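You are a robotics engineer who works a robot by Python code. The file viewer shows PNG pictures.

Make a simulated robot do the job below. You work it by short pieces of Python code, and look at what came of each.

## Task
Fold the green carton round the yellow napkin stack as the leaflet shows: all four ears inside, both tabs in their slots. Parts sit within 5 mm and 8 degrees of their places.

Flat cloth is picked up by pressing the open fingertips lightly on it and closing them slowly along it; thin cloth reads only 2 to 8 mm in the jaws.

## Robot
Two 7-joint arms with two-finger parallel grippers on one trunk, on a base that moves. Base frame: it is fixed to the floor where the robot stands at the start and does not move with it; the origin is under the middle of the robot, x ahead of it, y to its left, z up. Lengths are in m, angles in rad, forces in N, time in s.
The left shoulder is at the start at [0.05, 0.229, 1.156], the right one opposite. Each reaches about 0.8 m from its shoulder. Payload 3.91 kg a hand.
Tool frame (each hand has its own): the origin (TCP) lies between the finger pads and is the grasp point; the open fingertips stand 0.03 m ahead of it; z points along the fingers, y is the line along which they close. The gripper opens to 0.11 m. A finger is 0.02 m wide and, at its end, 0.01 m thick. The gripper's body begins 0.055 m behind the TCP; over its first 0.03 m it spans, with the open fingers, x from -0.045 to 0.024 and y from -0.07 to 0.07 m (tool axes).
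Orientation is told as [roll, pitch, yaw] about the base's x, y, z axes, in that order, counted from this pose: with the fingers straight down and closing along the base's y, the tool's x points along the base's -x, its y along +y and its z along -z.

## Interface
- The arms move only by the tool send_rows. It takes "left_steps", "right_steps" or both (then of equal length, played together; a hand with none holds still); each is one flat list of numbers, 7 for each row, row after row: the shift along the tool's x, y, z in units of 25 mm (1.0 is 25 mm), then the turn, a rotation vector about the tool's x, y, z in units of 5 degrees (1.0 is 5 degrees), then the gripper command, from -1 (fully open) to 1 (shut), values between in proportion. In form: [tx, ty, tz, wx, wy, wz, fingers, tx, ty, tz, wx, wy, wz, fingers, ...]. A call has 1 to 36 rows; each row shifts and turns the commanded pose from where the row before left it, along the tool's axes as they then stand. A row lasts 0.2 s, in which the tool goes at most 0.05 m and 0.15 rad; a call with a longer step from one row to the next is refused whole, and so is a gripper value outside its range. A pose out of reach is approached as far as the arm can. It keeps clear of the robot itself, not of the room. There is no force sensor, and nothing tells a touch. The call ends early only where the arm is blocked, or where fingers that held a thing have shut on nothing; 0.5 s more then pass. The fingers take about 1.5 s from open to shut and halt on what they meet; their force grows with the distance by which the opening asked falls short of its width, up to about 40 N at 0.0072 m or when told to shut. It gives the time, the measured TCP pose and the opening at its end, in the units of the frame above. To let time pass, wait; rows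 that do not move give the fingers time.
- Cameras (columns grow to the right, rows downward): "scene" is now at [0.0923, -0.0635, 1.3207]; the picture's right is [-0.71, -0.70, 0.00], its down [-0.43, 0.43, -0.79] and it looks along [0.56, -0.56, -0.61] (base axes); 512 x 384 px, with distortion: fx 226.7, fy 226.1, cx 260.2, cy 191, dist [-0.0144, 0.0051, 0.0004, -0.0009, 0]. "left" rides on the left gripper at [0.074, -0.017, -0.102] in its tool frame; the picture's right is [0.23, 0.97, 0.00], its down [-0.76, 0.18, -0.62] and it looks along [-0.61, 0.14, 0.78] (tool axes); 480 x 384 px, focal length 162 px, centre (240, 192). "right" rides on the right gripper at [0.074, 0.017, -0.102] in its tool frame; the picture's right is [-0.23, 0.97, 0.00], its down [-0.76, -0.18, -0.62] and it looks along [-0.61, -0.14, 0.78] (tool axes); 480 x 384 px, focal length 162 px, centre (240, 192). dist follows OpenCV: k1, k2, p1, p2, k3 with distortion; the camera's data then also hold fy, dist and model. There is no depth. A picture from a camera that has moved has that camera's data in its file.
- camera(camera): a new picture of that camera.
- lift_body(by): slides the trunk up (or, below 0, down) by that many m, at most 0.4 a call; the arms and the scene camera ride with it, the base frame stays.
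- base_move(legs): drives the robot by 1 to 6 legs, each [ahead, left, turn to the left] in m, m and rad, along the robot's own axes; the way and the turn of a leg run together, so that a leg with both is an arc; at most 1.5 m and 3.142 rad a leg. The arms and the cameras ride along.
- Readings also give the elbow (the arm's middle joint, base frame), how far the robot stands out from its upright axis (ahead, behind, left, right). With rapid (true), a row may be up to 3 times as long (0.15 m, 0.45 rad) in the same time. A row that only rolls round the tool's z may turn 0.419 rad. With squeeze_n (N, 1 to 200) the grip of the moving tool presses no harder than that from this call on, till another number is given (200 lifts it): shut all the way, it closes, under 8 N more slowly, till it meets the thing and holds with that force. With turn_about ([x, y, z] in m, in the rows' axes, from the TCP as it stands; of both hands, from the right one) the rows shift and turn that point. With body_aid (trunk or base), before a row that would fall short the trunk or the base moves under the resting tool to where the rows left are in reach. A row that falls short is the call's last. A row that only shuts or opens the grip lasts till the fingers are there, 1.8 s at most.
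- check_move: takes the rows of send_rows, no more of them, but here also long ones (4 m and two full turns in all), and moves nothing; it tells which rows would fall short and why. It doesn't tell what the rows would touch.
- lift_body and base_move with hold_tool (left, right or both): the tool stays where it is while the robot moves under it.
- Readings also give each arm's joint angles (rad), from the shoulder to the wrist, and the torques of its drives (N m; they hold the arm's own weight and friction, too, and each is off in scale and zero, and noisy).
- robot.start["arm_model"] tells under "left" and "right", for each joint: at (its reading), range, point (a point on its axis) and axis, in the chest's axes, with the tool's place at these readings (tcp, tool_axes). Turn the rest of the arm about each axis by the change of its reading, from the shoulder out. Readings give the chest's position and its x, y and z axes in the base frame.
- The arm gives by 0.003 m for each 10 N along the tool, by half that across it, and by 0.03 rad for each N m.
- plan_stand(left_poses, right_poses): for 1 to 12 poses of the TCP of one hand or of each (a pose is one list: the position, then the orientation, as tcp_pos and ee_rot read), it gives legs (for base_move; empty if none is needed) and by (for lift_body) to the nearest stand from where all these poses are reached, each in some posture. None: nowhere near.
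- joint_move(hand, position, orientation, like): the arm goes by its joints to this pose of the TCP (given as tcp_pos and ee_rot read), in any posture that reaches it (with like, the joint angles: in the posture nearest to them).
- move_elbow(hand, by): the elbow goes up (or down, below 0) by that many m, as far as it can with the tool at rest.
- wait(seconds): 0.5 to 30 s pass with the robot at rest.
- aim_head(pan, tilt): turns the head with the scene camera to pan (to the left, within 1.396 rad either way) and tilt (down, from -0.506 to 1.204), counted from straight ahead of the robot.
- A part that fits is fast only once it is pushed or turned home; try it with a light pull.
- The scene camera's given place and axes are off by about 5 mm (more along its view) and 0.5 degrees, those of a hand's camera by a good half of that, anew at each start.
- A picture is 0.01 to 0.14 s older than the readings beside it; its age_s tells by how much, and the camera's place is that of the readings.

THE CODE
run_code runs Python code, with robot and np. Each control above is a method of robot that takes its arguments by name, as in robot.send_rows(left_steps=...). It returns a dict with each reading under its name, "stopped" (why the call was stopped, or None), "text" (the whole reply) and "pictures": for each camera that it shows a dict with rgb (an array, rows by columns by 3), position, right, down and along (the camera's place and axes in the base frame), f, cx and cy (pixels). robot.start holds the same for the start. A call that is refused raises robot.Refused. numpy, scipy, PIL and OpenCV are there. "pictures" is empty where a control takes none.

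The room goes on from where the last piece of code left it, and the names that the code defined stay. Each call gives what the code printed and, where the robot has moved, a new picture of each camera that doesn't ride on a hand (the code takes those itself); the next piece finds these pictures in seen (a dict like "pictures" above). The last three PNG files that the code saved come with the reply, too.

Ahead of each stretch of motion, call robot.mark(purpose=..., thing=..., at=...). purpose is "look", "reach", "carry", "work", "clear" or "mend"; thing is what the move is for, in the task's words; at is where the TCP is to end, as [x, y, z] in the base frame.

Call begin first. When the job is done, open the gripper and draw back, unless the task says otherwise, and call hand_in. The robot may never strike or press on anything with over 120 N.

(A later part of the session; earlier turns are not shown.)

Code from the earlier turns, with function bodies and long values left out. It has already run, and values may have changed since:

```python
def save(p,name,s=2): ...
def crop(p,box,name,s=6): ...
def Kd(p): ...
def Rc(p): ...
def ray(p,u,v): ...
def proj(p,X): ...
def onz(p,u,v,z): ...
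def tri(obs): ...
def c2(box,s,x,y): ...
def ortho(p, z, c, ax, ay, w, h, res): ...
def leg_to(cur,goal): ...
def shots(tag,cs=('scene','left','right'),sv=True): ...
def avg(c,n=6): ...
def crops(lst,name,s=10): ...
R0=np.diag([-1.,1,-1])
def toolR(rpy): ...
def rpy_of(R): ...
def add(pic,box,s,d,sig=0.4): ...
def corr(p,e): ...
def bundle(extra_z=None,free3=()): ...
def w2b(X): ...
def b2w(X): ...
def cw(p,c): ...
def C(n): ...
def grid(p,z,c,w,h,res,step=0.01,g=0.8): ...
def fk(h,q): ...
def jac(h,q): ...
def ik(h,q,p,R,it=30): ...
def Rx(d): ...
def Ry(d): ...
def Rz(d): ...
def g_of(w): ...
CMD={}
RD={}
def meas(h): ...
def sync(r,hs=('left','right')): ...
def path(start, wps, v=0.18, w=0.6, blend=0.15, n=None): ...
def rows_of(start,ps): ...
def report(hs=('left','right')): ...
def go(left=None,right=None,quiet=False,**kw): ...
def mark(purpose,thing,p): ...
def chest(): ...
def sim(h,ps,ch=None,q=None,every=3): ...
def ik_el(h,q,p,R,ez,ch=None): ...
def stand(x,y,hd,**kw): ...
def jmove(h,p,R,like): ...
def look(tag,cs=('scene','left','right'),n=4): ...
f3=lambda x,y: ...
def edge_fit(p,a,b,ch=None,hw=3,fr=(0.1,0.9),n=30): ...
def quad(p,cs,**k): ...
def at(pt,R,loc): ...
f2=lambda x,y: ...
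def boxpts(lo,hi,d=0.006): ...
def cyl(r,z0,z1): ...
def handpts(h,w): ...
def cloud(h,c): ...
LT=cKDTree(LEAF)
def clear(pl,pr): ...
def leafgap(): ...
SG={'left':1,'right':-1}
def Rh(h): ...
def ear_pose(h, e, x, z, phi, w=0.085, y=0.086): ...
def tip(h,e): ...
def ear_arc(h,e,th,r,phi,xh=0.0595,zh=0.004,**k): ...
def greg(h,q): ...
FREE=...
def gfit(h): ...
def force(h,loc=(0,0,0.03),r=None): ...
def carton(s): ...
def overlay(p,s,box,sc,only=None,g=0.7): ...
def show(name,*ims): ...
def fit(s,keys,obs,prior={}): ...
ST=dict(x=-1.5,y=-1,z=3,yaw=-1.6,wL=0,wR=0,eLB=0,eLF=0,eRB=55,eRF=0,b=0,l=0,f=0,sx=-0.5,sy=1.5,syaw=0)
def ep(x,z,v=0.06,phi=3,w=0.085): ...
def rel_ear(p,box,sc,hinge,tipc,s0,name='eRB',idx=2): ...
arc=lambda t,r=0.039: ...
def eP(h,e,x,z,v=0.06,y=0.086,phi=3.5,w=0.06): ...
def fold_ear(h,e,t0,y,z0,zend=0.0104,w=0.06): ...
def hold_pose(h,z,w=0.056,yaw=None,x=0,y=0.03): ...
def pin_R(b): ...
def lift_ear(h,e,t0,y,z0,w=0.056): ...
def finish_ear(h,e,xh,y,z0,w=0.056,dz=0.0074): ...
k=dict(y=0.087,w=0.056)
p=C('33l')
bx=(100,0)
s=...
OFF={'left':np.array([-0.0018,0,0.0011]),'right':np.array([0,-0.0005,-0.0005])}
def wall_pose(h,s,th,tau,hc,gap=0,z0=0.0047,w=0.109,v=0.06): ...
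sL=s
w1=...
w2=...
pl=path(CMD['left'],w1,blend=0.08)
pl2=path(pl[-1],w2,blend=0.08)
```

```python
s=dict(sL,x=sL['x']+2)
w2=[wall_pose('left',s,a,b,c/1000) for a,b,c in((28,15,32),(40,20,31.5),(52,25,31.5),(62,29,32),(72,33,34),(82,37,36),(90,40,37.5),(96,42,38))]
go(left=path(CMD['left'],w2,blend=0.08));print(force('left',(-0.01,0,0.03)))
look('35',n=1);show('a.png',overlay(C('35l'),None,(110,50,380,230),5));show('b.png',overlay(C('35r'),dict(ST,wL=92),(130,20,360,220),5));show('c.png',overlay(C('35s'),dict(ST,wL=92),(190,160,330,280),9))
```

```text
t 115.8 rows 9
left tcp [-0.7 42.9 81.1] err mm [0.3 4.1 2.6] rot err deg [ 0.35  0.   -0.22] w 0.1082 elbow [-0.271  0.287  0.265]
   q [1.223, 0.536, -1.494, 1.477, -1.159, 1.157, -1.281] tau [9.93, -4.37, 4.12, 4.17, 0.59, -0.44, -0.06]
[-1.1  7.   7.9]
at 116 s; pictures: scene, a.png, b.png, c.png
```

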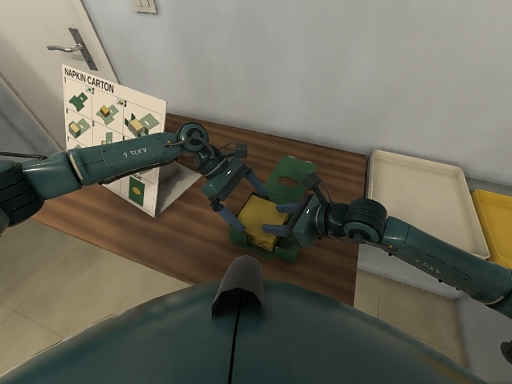

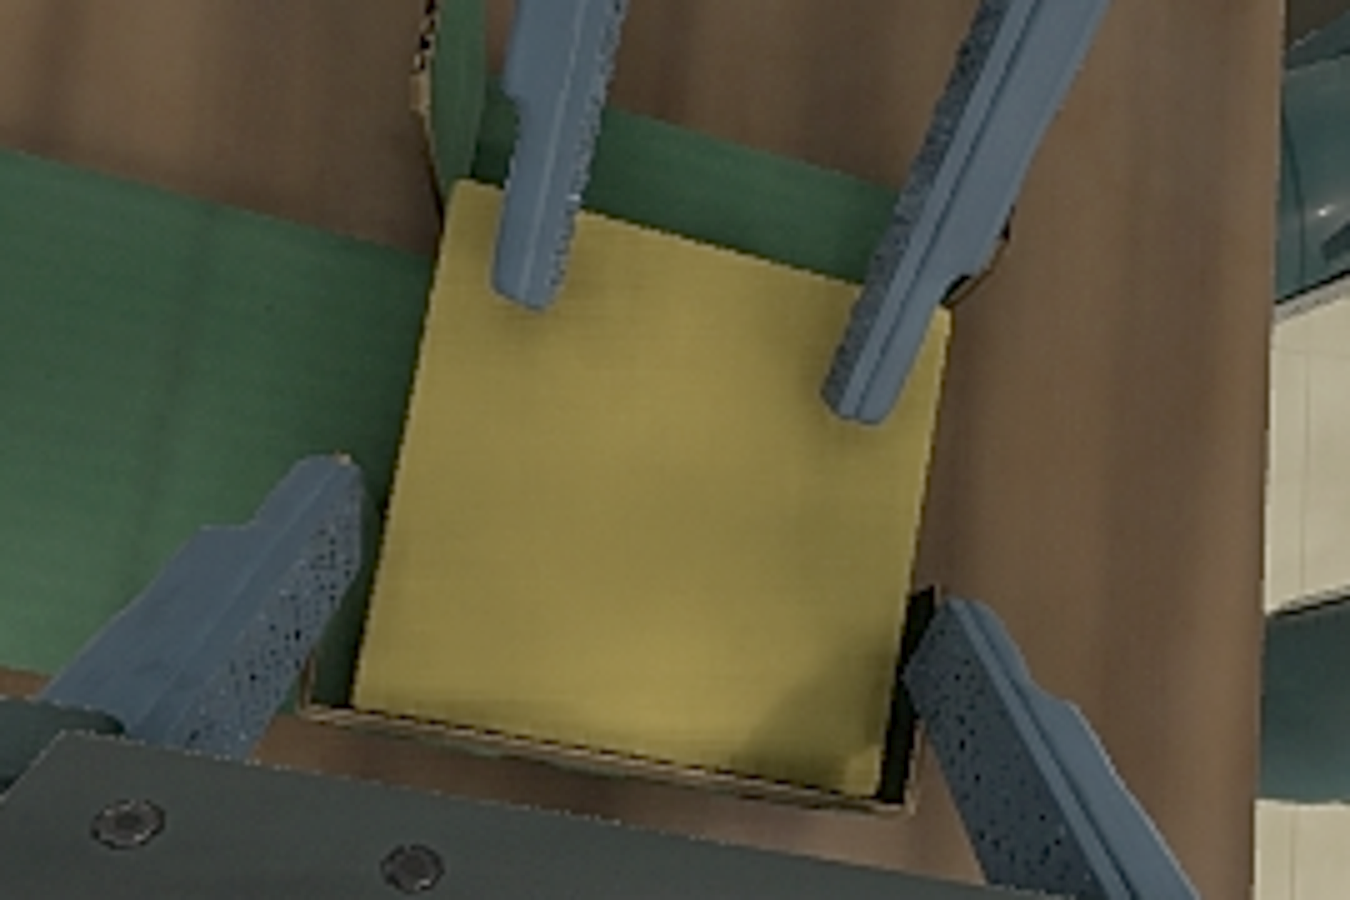

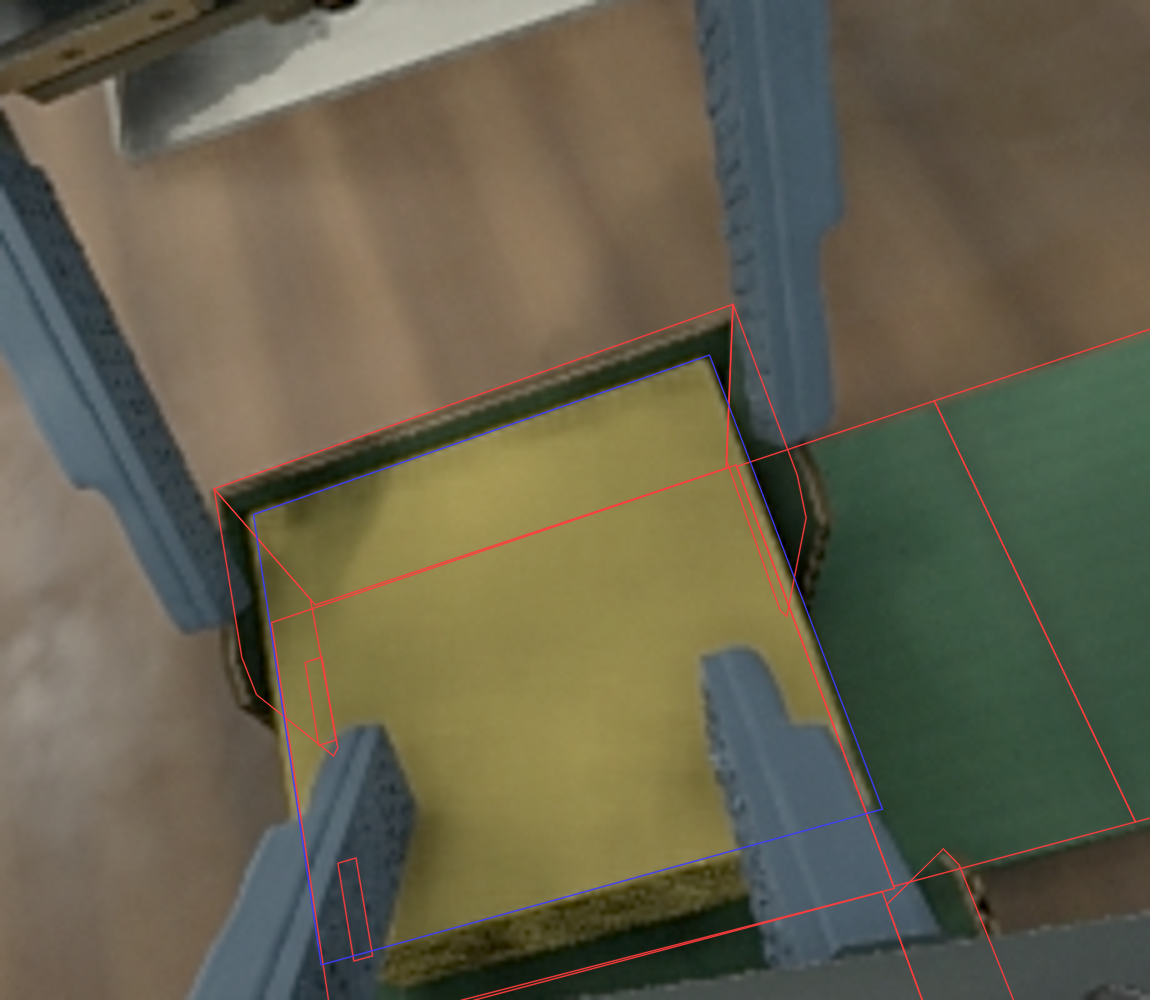

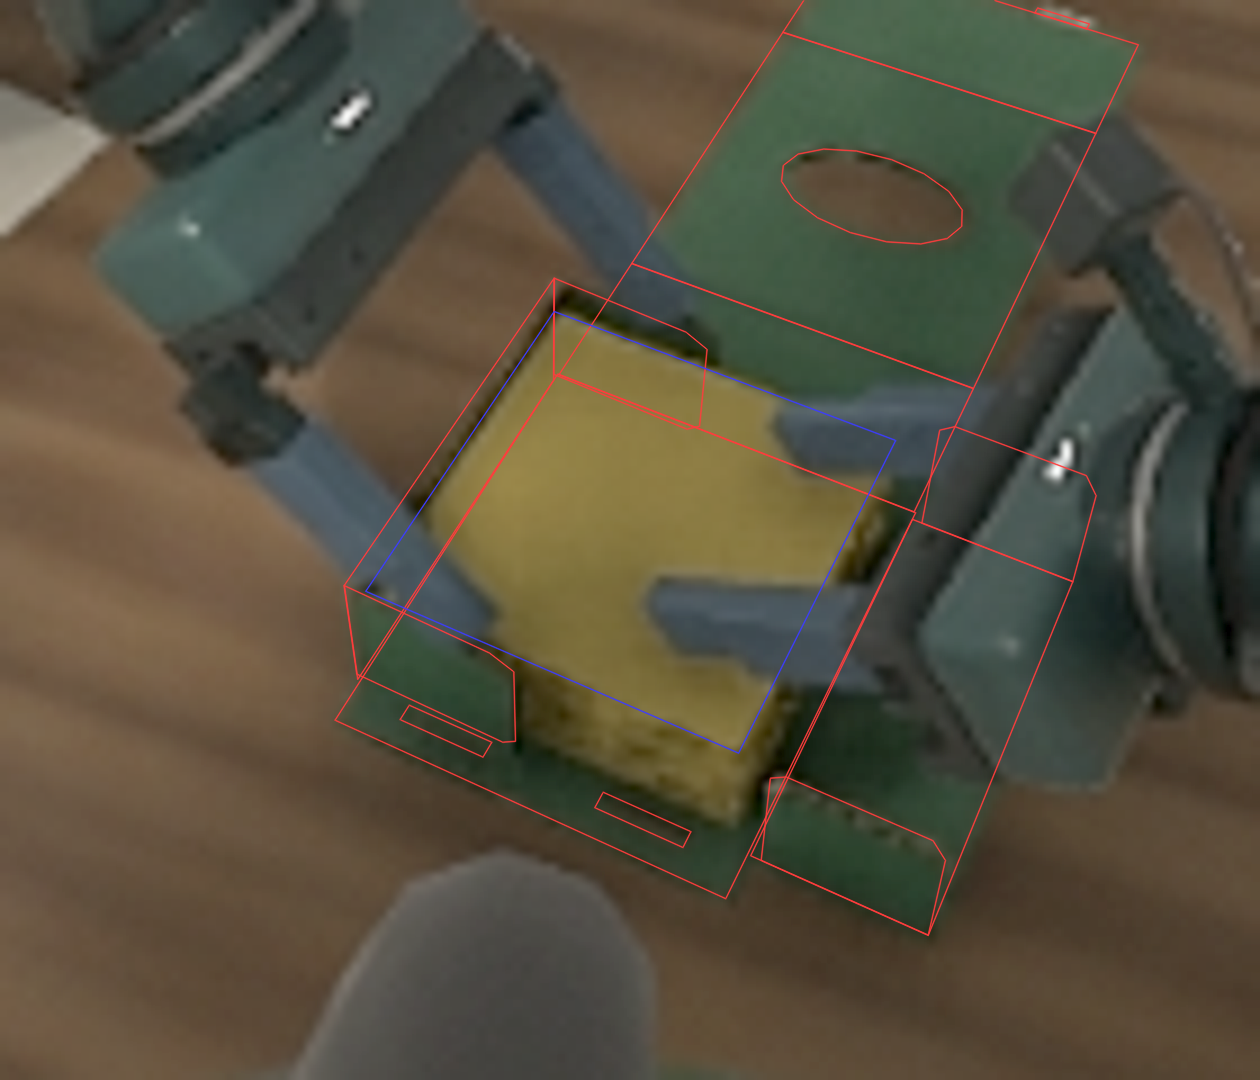

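```python
p,R,w=CMD['right']
pr=path(CMD['right'],[(p+[0,0.002,0.016],R,w,0.03),(p+[0,-0.005,0.035],R,w,0.06),(np.array((0,-0.122,0.097)),Rx(8)@Rh('right'),0.109)],blend=0.1)
clear([CMD['left']],pr)
mark("reach","right side wall of the carton",pr[-1][0]);go(right=pr);FREE['right'].append(dict(RD));print(force('left',(-0.01,0,0.03)))
look('36',n=2);ST.update(wL=93);show('a.png',overlay(C('36r'),ST,(80,0,380,230),5))
```

```text
hand-hand mm [36 34 33 34 40 47 55 66 66 60 55 53 53] left-leaflet 0.033 lowest 0.0496 0.034
every row is in reach
t 118.9 rows 13
right tcp [   0.3 -121.6   98.9] err mm [0.3 0.4 1.9] rot err deg [0.14 0.11 0.47] w 0.1084 elbow [ 0.025 -0.438  0.208]
   q [0.897, 0.693, -1.068, 2.14, -2.007, 1.716, 0.141] tau [10.66, 1.66, 5.11, 3.22, -0.01, -0.09, 0.01]
[-0.4  3.   6.3]
at 119 s; pictures: scene, a.png
```

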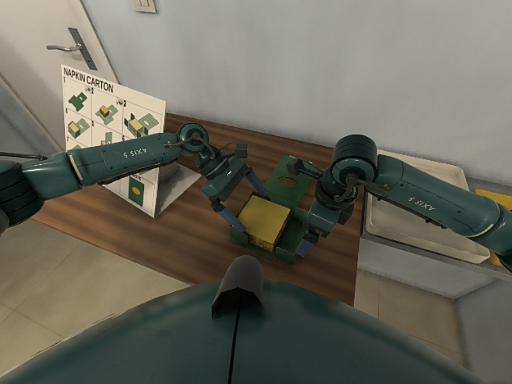

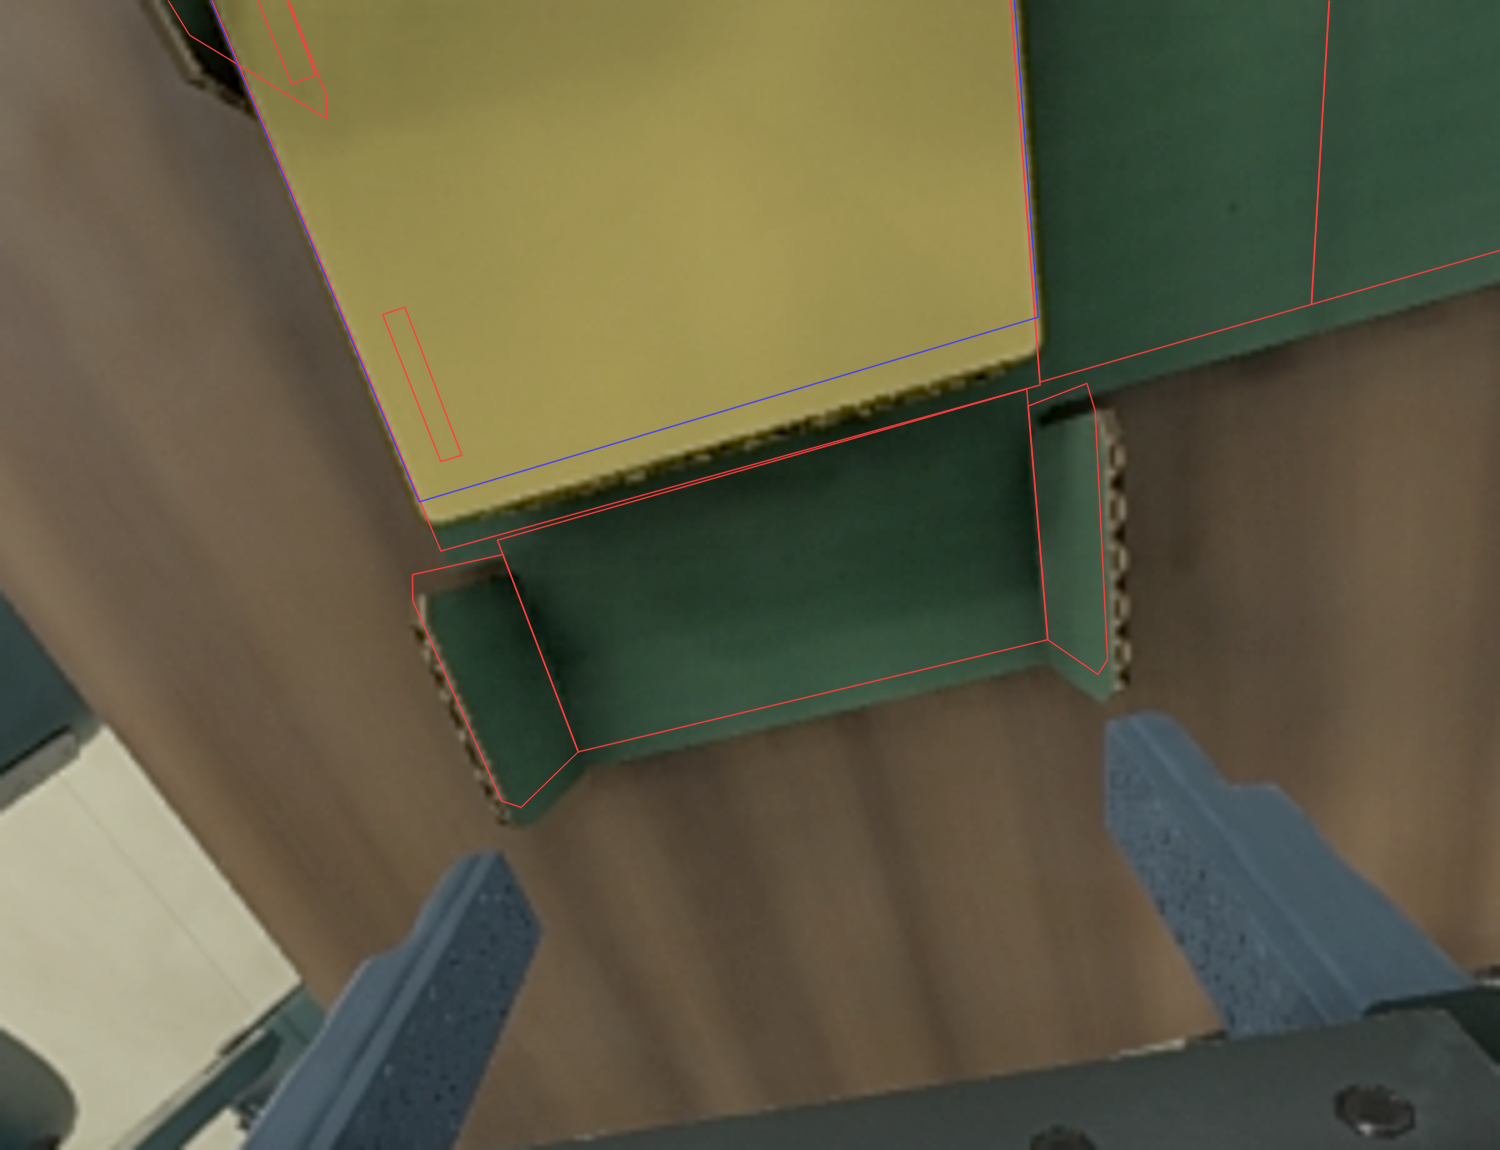

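```python
p=C('36r');bx=(80,0)
sR=s=fit(ST,['x','y','z','yaw','eRB','eRF'],[(p,'eRB',0,c2(bx,5,1040,426)),(p,'eRB',5,c2(bx,5,1050,662)),(p,'eRF',5,c2(bx,5,588,768)),(p,'eRF',0,c2(bx,5,513,572)),(p,'eRB',3,c2(bx,5,1114,690)),(p,'eRF',3,c2(bx,5,511,822)),(p,'eRB',2,c2(bx,5,1106,438)),(p,'eRF',2,c2(bx,5,426,622))])
OFF['right']=np.array([0,0,0.0012])
w1=[wall_pose('right',s,0,8,0.040,0.005),wall_pose('right',s,0,8,0.033,0.003,v=0.04),wall_pose('right',s,0,8,0.033,v=0.02),wall_pose('right',s,8,10,0.033,v=0.03),wall_pose('right',s,16,13,0.033,v=0.04),wall_pose('right',s,28,18,0.032),wall_pose('right',s,40,25,0.0315)]
w2=[wall_pose('right',s,a,b,c/1000) for a,b,c in((52,31,31.5),(62,36,33),(72,41,35),(82,45,36.5),(90,48,37.5),(96,49,37.5))]
pr=path(CMD['right'],w1,blend=0.08);pr2=path(pr[-1],w2,blend=0.08);clear([CMD['left']],pr+pr2)
p_,R_,w_=CMD['left']
mark("work","right side wall of the carton",pr2[-1][0])
go(right=pr,left=[(p_+[0,0.0005,-0.0006],R_,w_),(p_+[0,0.001,-0.0012],R_,w_)]);print(force('right',(0.01,0,0.03)),force('left',(-0.01,0,0.03)))
look('37',('left','right'),1);show('a.png',overlay(C('37r'),None,(130,50,350,220),4),overlay(C('37l'),None,(130,20,350,230),4))
```

```text
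{'x': 0.7, 'y': -3.2, 'z': 5.2, 'yaw': 0.7, 'eRB': 90.6, 'eRF': 90.3} res 1.1
hand-hand mm [54 60 65 64 61 61 60 59 62 63 64 66 59 47 36 26 24] left-leaflet 0.033 lowest 0.0496 0.0359
every row is in reach
t 121.3 rows 10
left tcp [-0.5 40.1 81.4] err mm [0.5 0.3 4.1] rot err deg [-0.28 -0.04 -0.06] w 0.1081 elbow [-0.278  0.286  0.266]
   q [1.218, 0.536, -1.489, 1.478, -1.154, 1.152, -1.283] tau [10.02, -0.2, 4.11, 2.26, -0.37, 0.03, -0.16]
right tcp [  1.3 -95.1  92.7] err mm [-0.6  1.7  3.3] rot err deg [-0.19  0.1   0.02] w 0.1084 elbow [ 0.009 -0.47   0.198]
   q [0.766, 0.77, -1.002, 2.175, -2.084, 1.393, 0.059] tau [9.04, 1.9, 4.78, 3.7, -0.05, -0.52, 0.02]
[ 0.1 -1.4  0.6] [-0.4  0.   7.7]
at 121 s; pictures: scene, a.png
```

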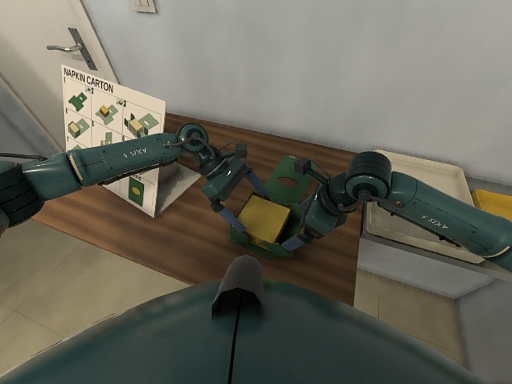

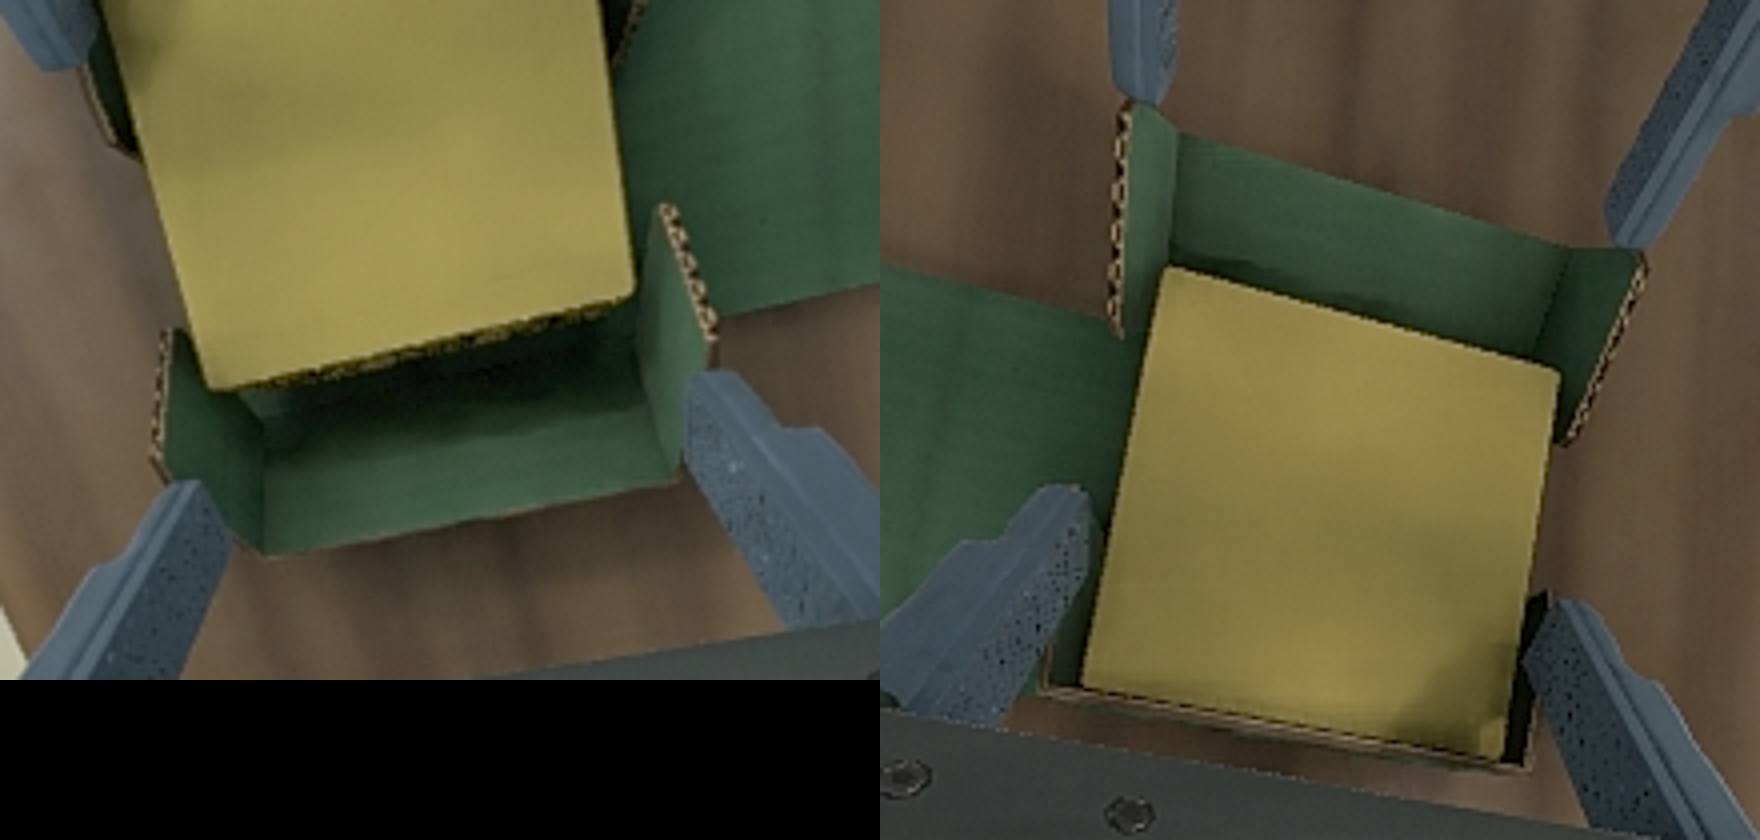

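```python
OFF['right']=np.array([0,0.001,0.0026]);s=sR
w2=[wall_pose('right',s,a,b,c/1000) for a,b,c in((52,31,31.5),(62,37,33),(72,42,35),(82,47,36.5),(90,50,37.5),(96,51,37.5))]
go(right=path(CMD['right'],w2,blend=0.08));print(force('right',(-0.01,0,0.03)),force('left',(-0.01,0,0.03)))
for h in('left','right'):
    p,R=meas(h);print(p+R@(-0.01,0,0.03))
look('38',n=2);ST.update(x=0,y=-1,yaw=0.7,wR=93);show('a.png',overlay(C('38r'),ST,(110,20,480,230),4));show('b.png',overlay(C('38l'),ST,(0,20,370,230),4));show('c.png',overlay(C('38s'),None,(170,130,350,280),7))
```

```text
t 123.1 rows 7
right tcp [  1.8 -46.2  77.9] err mm [ 0.6 -2.1  3.3] rot err deg [ 0.45 -0.1   0.47] w 0.1084 elbow [-0.031 -0.491  0.168]
   q [0.529, 0.777, -0.937, 2.107, -2.168, 0.831, -0.113] tau [7.41, 0.86, 2.72, 3.24, -0.09, -0.29, 0.05]
[-0.3 -6.5  7.1] [-0.2  1.3  8.1]
[-0.0005  0.0274  0.0525]
[ 0.0015 -0.0289  0.0514]
at 123 s; pictures: scene, a.png, b.png, c.png
```

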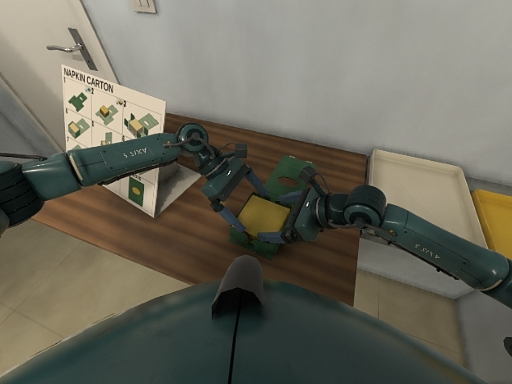

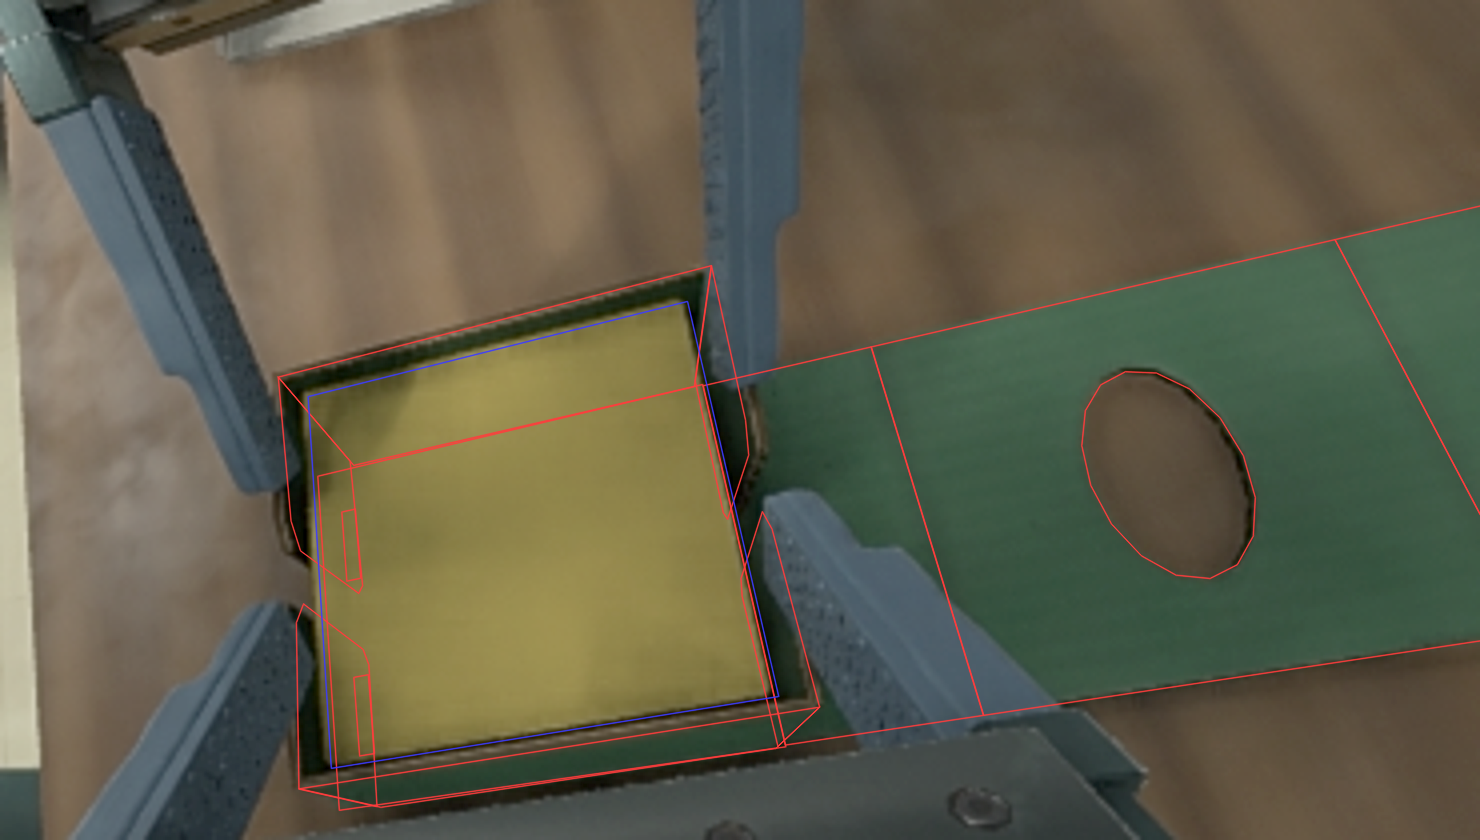

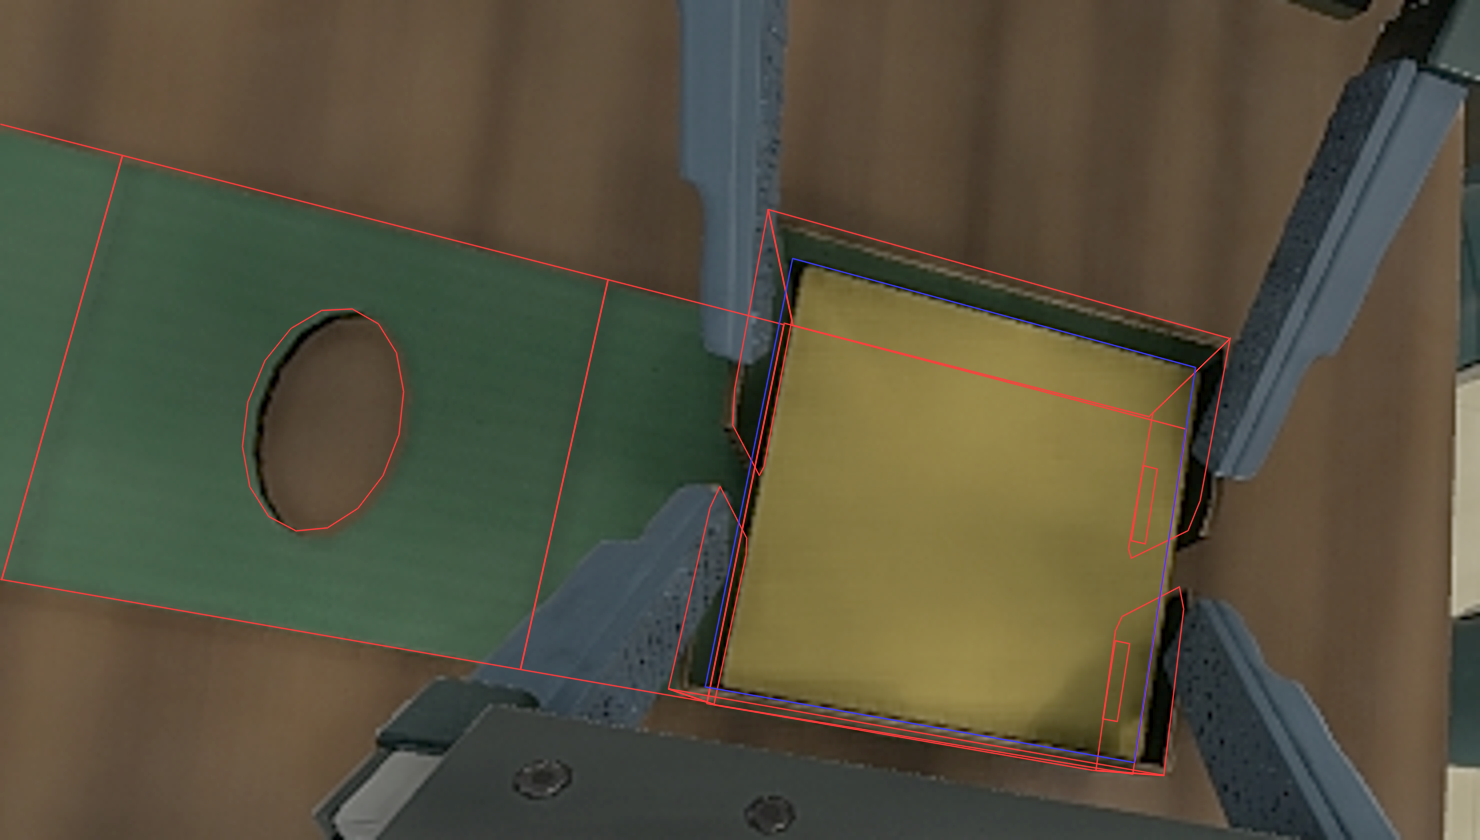

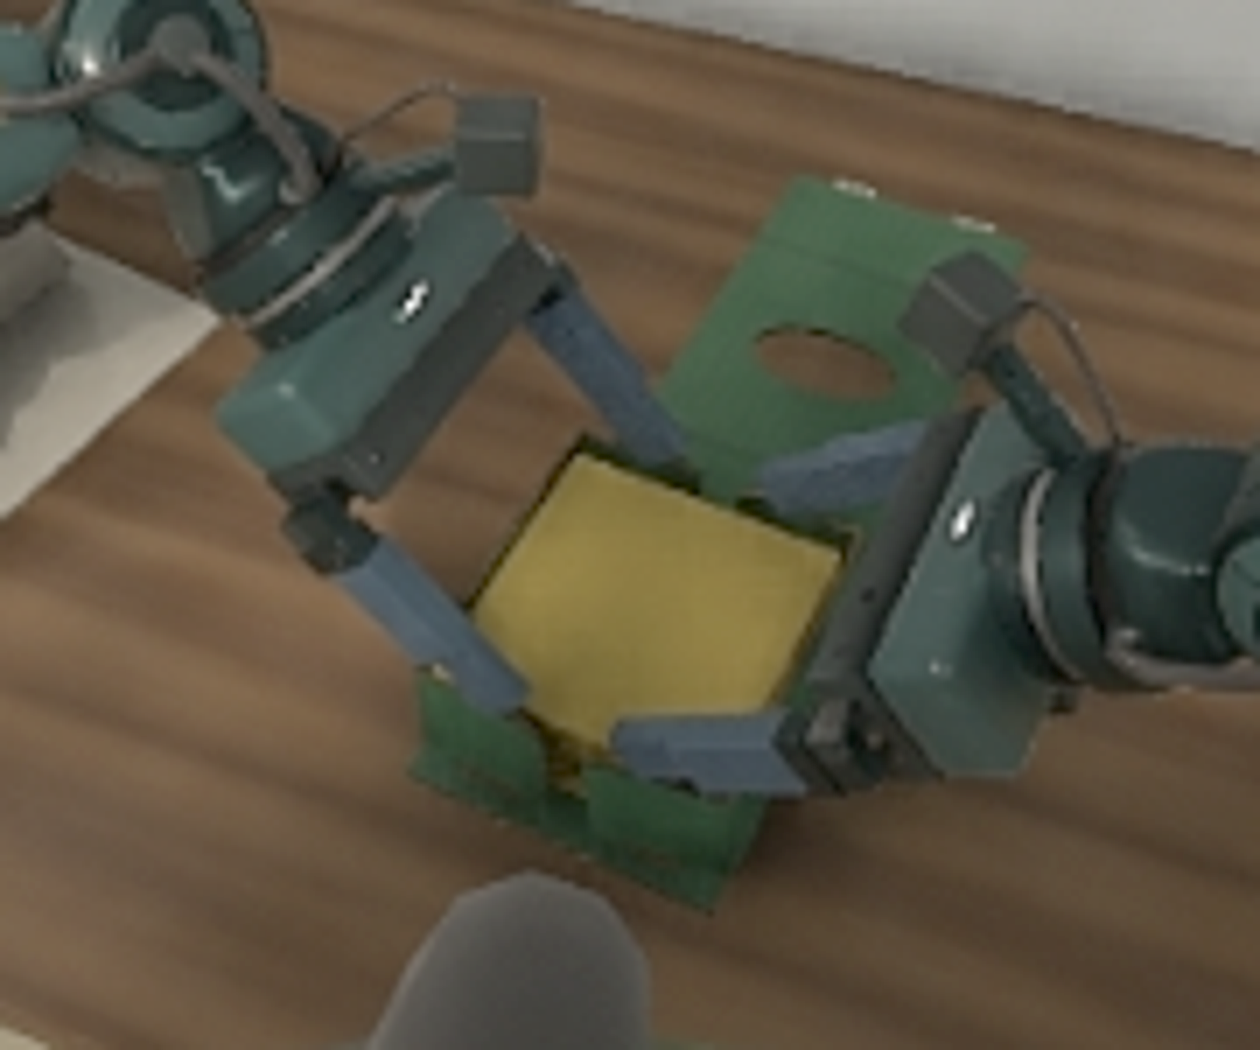

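```python
sl=dict(sL,x=sL['x']+2,y=0.5)
RB=Rz(0.7)
def pin_pose(zear,w,b=72,x=-0.039,y=0.0005,xe=-0.0615,v=0.05):
    R=RB@pin_R(b);z=zear-(x-xe)*np.tan(np.radians(90-b));return (at((x,y,z),R,(-0.01,0,0.03)),R,w,v)
Rw=RB@Rz(180)@R0
pl=path(CMD['left'],[wall_pose('left',sl,a,b,c/1000) for a,b,c in((86,42,37),(72,41,35),(58,38,33))]+[(np.array((-0.03,0.088,0.125)),Rz(20)@Rx(-40)@Rh('left'),0.11,0.1)],blend=0.1)
pr=path(CMD['right'],[wall_pose('right',sR,a,b,c/1000) for a,b,c in((86,50,37),(72,48,35),(58,45,33))]+[(np.array((0.02,-0.09,0.12)),Rz(-10)@Rx(38)@Rh('right'),0.1,0.1),(np.array((0.14,-0.055,0.115)),Rz(-65)@Rx(10)@Rh('right'),0.06),(np.array((0.1775,-0.0425,0.06)),Rw,0.048,0.1)],blend=0.1,w=0.68)
clear(pl,pr);ql=sim('left',pl,every=30);qr=sim('right',pr,every=4)
ph=pin_pose(0.10,0.11)
for ez in(0.24,0.28):
  qq,e,J=ik_el('left',[1.0,0.7,-1.6,2.2,-0.1,-1.1,-1.9],ph[0],ph[1],ez);print(qq,e,J[3])
cp,cR=chest()
for s_ in np.linspace(0,1,9):
    p,R,J,_=fk('left',ql+(qq-ql)*s_);c=(cR@p+cp,cR@R,0.11);X=cloud('left',c);print(c[0].round(3),c[1][:,2].round(2),'low',X[X[:,2].argmin()].round(3),'leaf',LT.query(X)[0].min().round(3))
def strip_pose(th,w=0.0):
    o=np.array([0.062,-0.001,0.004]);Q=RB@Ry(-th)@RB.T;return (o+Q@(np.array((0.1775,-0.0425,0.0315))-o),Q@Rw,w)
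sim('right',[strip_pose(t) for t in range(0,56,5)],q=qr,every=2);
```

```text
hand-hand mm [ 30  45  67  91 104 104 104 109 117 110 109 110 114 121 116 107 106 111
 113] left-leaflet 0.017 lowest 0.0495 0.03
every row is in reach
0 [-0.001  0.041  0.078] q [ 1.22  0.54 -1.49  1.47 -1.16  1.15 -1.29] e 0.0000 elb [-0.274  0.287  0.265] wr [-0.002  0.168  0.22 ]
8 [-0.03   0.088  0.125] q [ 1.3   0.81 -1.5   1.79 -1.25  0.99 -0.89] e 0.0000 elb [-0.342  0.332  0.299] wr [-0.072  0.203  0.271]
0 [ 0.001 -0.046  0.076] q [ 0.53  0.77 -0.94  2.11 -2.18  0.84 -0.1 ] e 0.0000 elb [-0.031 -0.49   0.162] wr [ 0.003 -0.193  0.196]
4 [ 0.006 -0.085  0.092] q [ 0.57  0.87 -0.91  2.21 -2.15  0.99 -0.01] e 0.0000 elb [-0.024 -0.513  0.187] wr [ 0.002 -0.216  0.23 ]
8 [ 0.056 -0.08   0.119] q [ 0.76  0.7  -0.89  2.12 -2.25  1.44  0.46] e 0.0000 elb [ 0.007 -0.453  0.188] wr [ 0.021 -0.168  0.283]
12 [ 0.116 -0.062  0.116] q [ 0.92  0.48 -0.91  1.76 -2.28  1.74  0.79] e 0.0000 elb [ 0.029 -0.375  0.198] wr [ 0.079 -0.097  0.299]
16 [ 0.167 -0.046  0.076] q [ 0.99  0.29 -0.88  1.27 -2.3   1.79  1.02] e 0.0000 elb [ 0.028 -0.313  0.205] wr [ 0.158 -0.049  0.266]
18 [ 0.178 -0.042  0.06 ] q [ 1.01  0.24 -0.87  1.13 -2.31  1.76  1.07] e 0.0000 elb [ 0.026 -0.298  0.206] wr [ 0.177 -0.043  0.25 ]
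[ 1.1558  0.5538 -2.022   2.3326 -0.4355 -1.428  -1.4141] 3.956842167112317e-09 [-0.2895  0.2869  0.2405]
[ 1.3343  0.4605 -2.1942  2.3326 -0.3807 -1.5024 -1.2416] 1.6132406156375683e-11 [-0.2537  0.2775  0.2805]
[-0.03   0.088  0.125] [ 0.22 -0.6  -0.77] low [-0.087  0.055  0.096] leaf 0.055
[-0.017  0.026  0.138] [ 0.33 -0.73 -0.59] low [-0.069 -0.015  0.108] leaf 0.096
[-0.009 -0.021  0.153] [ 0.44 -0.8  -0.41] low [-0.055 -0.071  0.128] leaf 0.118
[-0.005 -0.052  0.167] [ 0.56 -0.79 -0.26] low [-0.092 -0.034  0.135] leaf 0.145
[-0.003 -0.066  0.172] [ 0.69 -0.71 -0.15] low [-0.002  0.021  0.134] leaf 0.177
[-0.005 -0.065  0.167] [ 0.8  -0.58 -0.12] low [-0.021  0.017  0.123] leaf 0.212
[-0.015 -0.053  0.152] [ 0.9  -0.41 -0.15] low [-0.049  0.024  0.108] leaf 0.226
[-0.034 -0.03   0.131] [ 0.95 -0.21 -0.22] low [-0.086  0.039  0.094] leaf 0.218
[-0.064  0.     0.111] [ 0.95  0.01 -0.31] low [-0.13  -0.063  0.086] leaf 0.195
0 [ 0.178 -0.043  0.032] q [ 0.97  0.23 -0.88  1.09 -2.33  1.7   1.05] e 0.0000 elb [ 0.02  -0.298  0.197] wr [ 0.177 -0.043  0.222]
2 [ 0.171 -0.043  0.051] q [ 0.95  0.29 -0.93  1.31 -2.44  1.7   1.18] e 0.0000 elb [ 0.021 -0.316  0.192] wr [ 0.138 -0.043  0.238]
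4 [ 0.161 -0.043  0.069] q [ 0.93  0.33 -0.99  1.49 -2.56  1.72  1.29] e 0.0000 elb [ 0.021 -0.328  0.188] wr [ 0.096 -0.044  0.248]
6 [ 0.148 -0.043  0.085] q [ 0.92  0.35 -1.06  1.64 -2.71  1.75  1.38] e 0.0000 elb [ 0.02  -0.336  0.186] wr [ 0.053 -0.044  0.25 ]
8 [ 0.133 -0.043  0.099] q [ 0.93  0.36 -1.15  1.75 -2.86  1.8   1.48] e 0.0000 elb [ 0.021 -0.339  0.187] wr [ 0.011 -0.045  0.245]
10 [ 0.115 -0.043  0.11 ] q [ 1.1   0.39 -1.46  1.84 -2.86  1.82  1.73] e 0.0000 elb [ 0.044 -0.336  0.228] wr [-0.03  -0.045  0.232]
11 [ 0.106 -0.043  0.114] q [ 1.2   0.38 -1.61  1.87 -2.86  1.85  1.86] e 0.0000 elb [ 0.052 -0.327  0.249] wr [-0.05  -0.045  0.223]
at 123 s; pictures: scene
```

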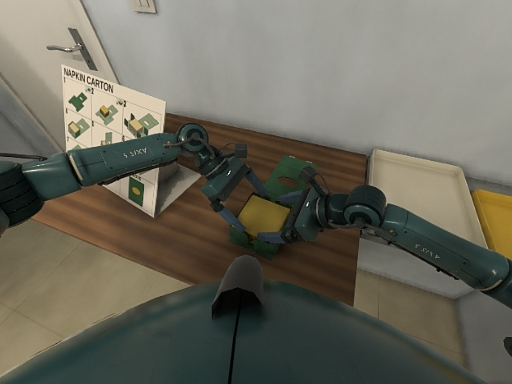

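```python
pl=path(CMD['left'],[wall_pose('left',sl,a,b,c/1000) for a,b,c in((86,39,37),(72,34,35),(58,29,33))]+[(np.array((-0.04,0.085,0.125)),Rz(25)@Rx(-36)@Rh('left'),0.11,0.1)],blend=0.1)
clear(pl,pr)
mark("reach","lid of the carton",(0.1775,-0.0425,0.0315));go(left=pl,right=pr)
mark("reach","front ears of the carton",ph[0])
qq,e,J=ik_el('left',[1.15,0.55,-2.0,2.3,-0.4,-1.4,-1.4],ph[0],ph[1],0.28)
jmove('left',ph[0],ph[1],qq)
for h in FREE: FREE[h].append(dict(RD))
look('39',n=2);ST.update(wL=46,wR=48);show('a.png',overlay(C('39l'),ST,(80,0,400,230),5));show('b.png',overlay(C('39r'),ST,(80,0,400,230),4));show('c.png',overlay(C('39s'),ST,(150,120,370,290),6))
```

```text
hand-hand mm [ 30  47  71  95 102 101 102 109 119 114 115 118 123 125 123 117 117 122
 124] left-leaflet 0.033 lowest 0.0497 0.03
every row is in reach
t 128.1 rows 19
left tcp [-42.   84.4 125.5] err mm [-2.  -0.6  0.5] rot err deg [ 0.09 -0.01 -0.08] w 0.1081 elbow [-0.345  0.337  0.309]
   q [1.354, 0.838, -1.557, 1.89, -1.374, 0.958, -0.684] tau [10.87, 0.05, 6.64, 2.69, 0.37, -0.51, -0.09]
right tcp [177.2 -43.   61.8] err mm [-0.3 -0.5  1.8] rot err deg [-0.06 -0.    0.02] w 0.0483 elbow [ 0.033 -0.301  0.216]
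   q [1.044, 0.269, -0.948, 1.136, -2.231, 1.728, 1.107] tau [15.63, -0.27, 4.2, 4.09, -0.02, 0.06, 0.04]
None 131.8
left tcp [-64.    2.2 111.4] err mm [ 0.4  2.  -0.1] rot err deg [-0.05 -0.02  0.02] w 0.1081 elbow [-0.259  0.283  0.272]
   q [1.304, 0.48, -2.166, 2.335, -0.394, -1.491, -1.274] tau [8.53, -1.64, 5.16, 4.24, -0.82, -0.2, -0.1]
at 132 s; pictures: scene, a.png, b.png, c.png
```

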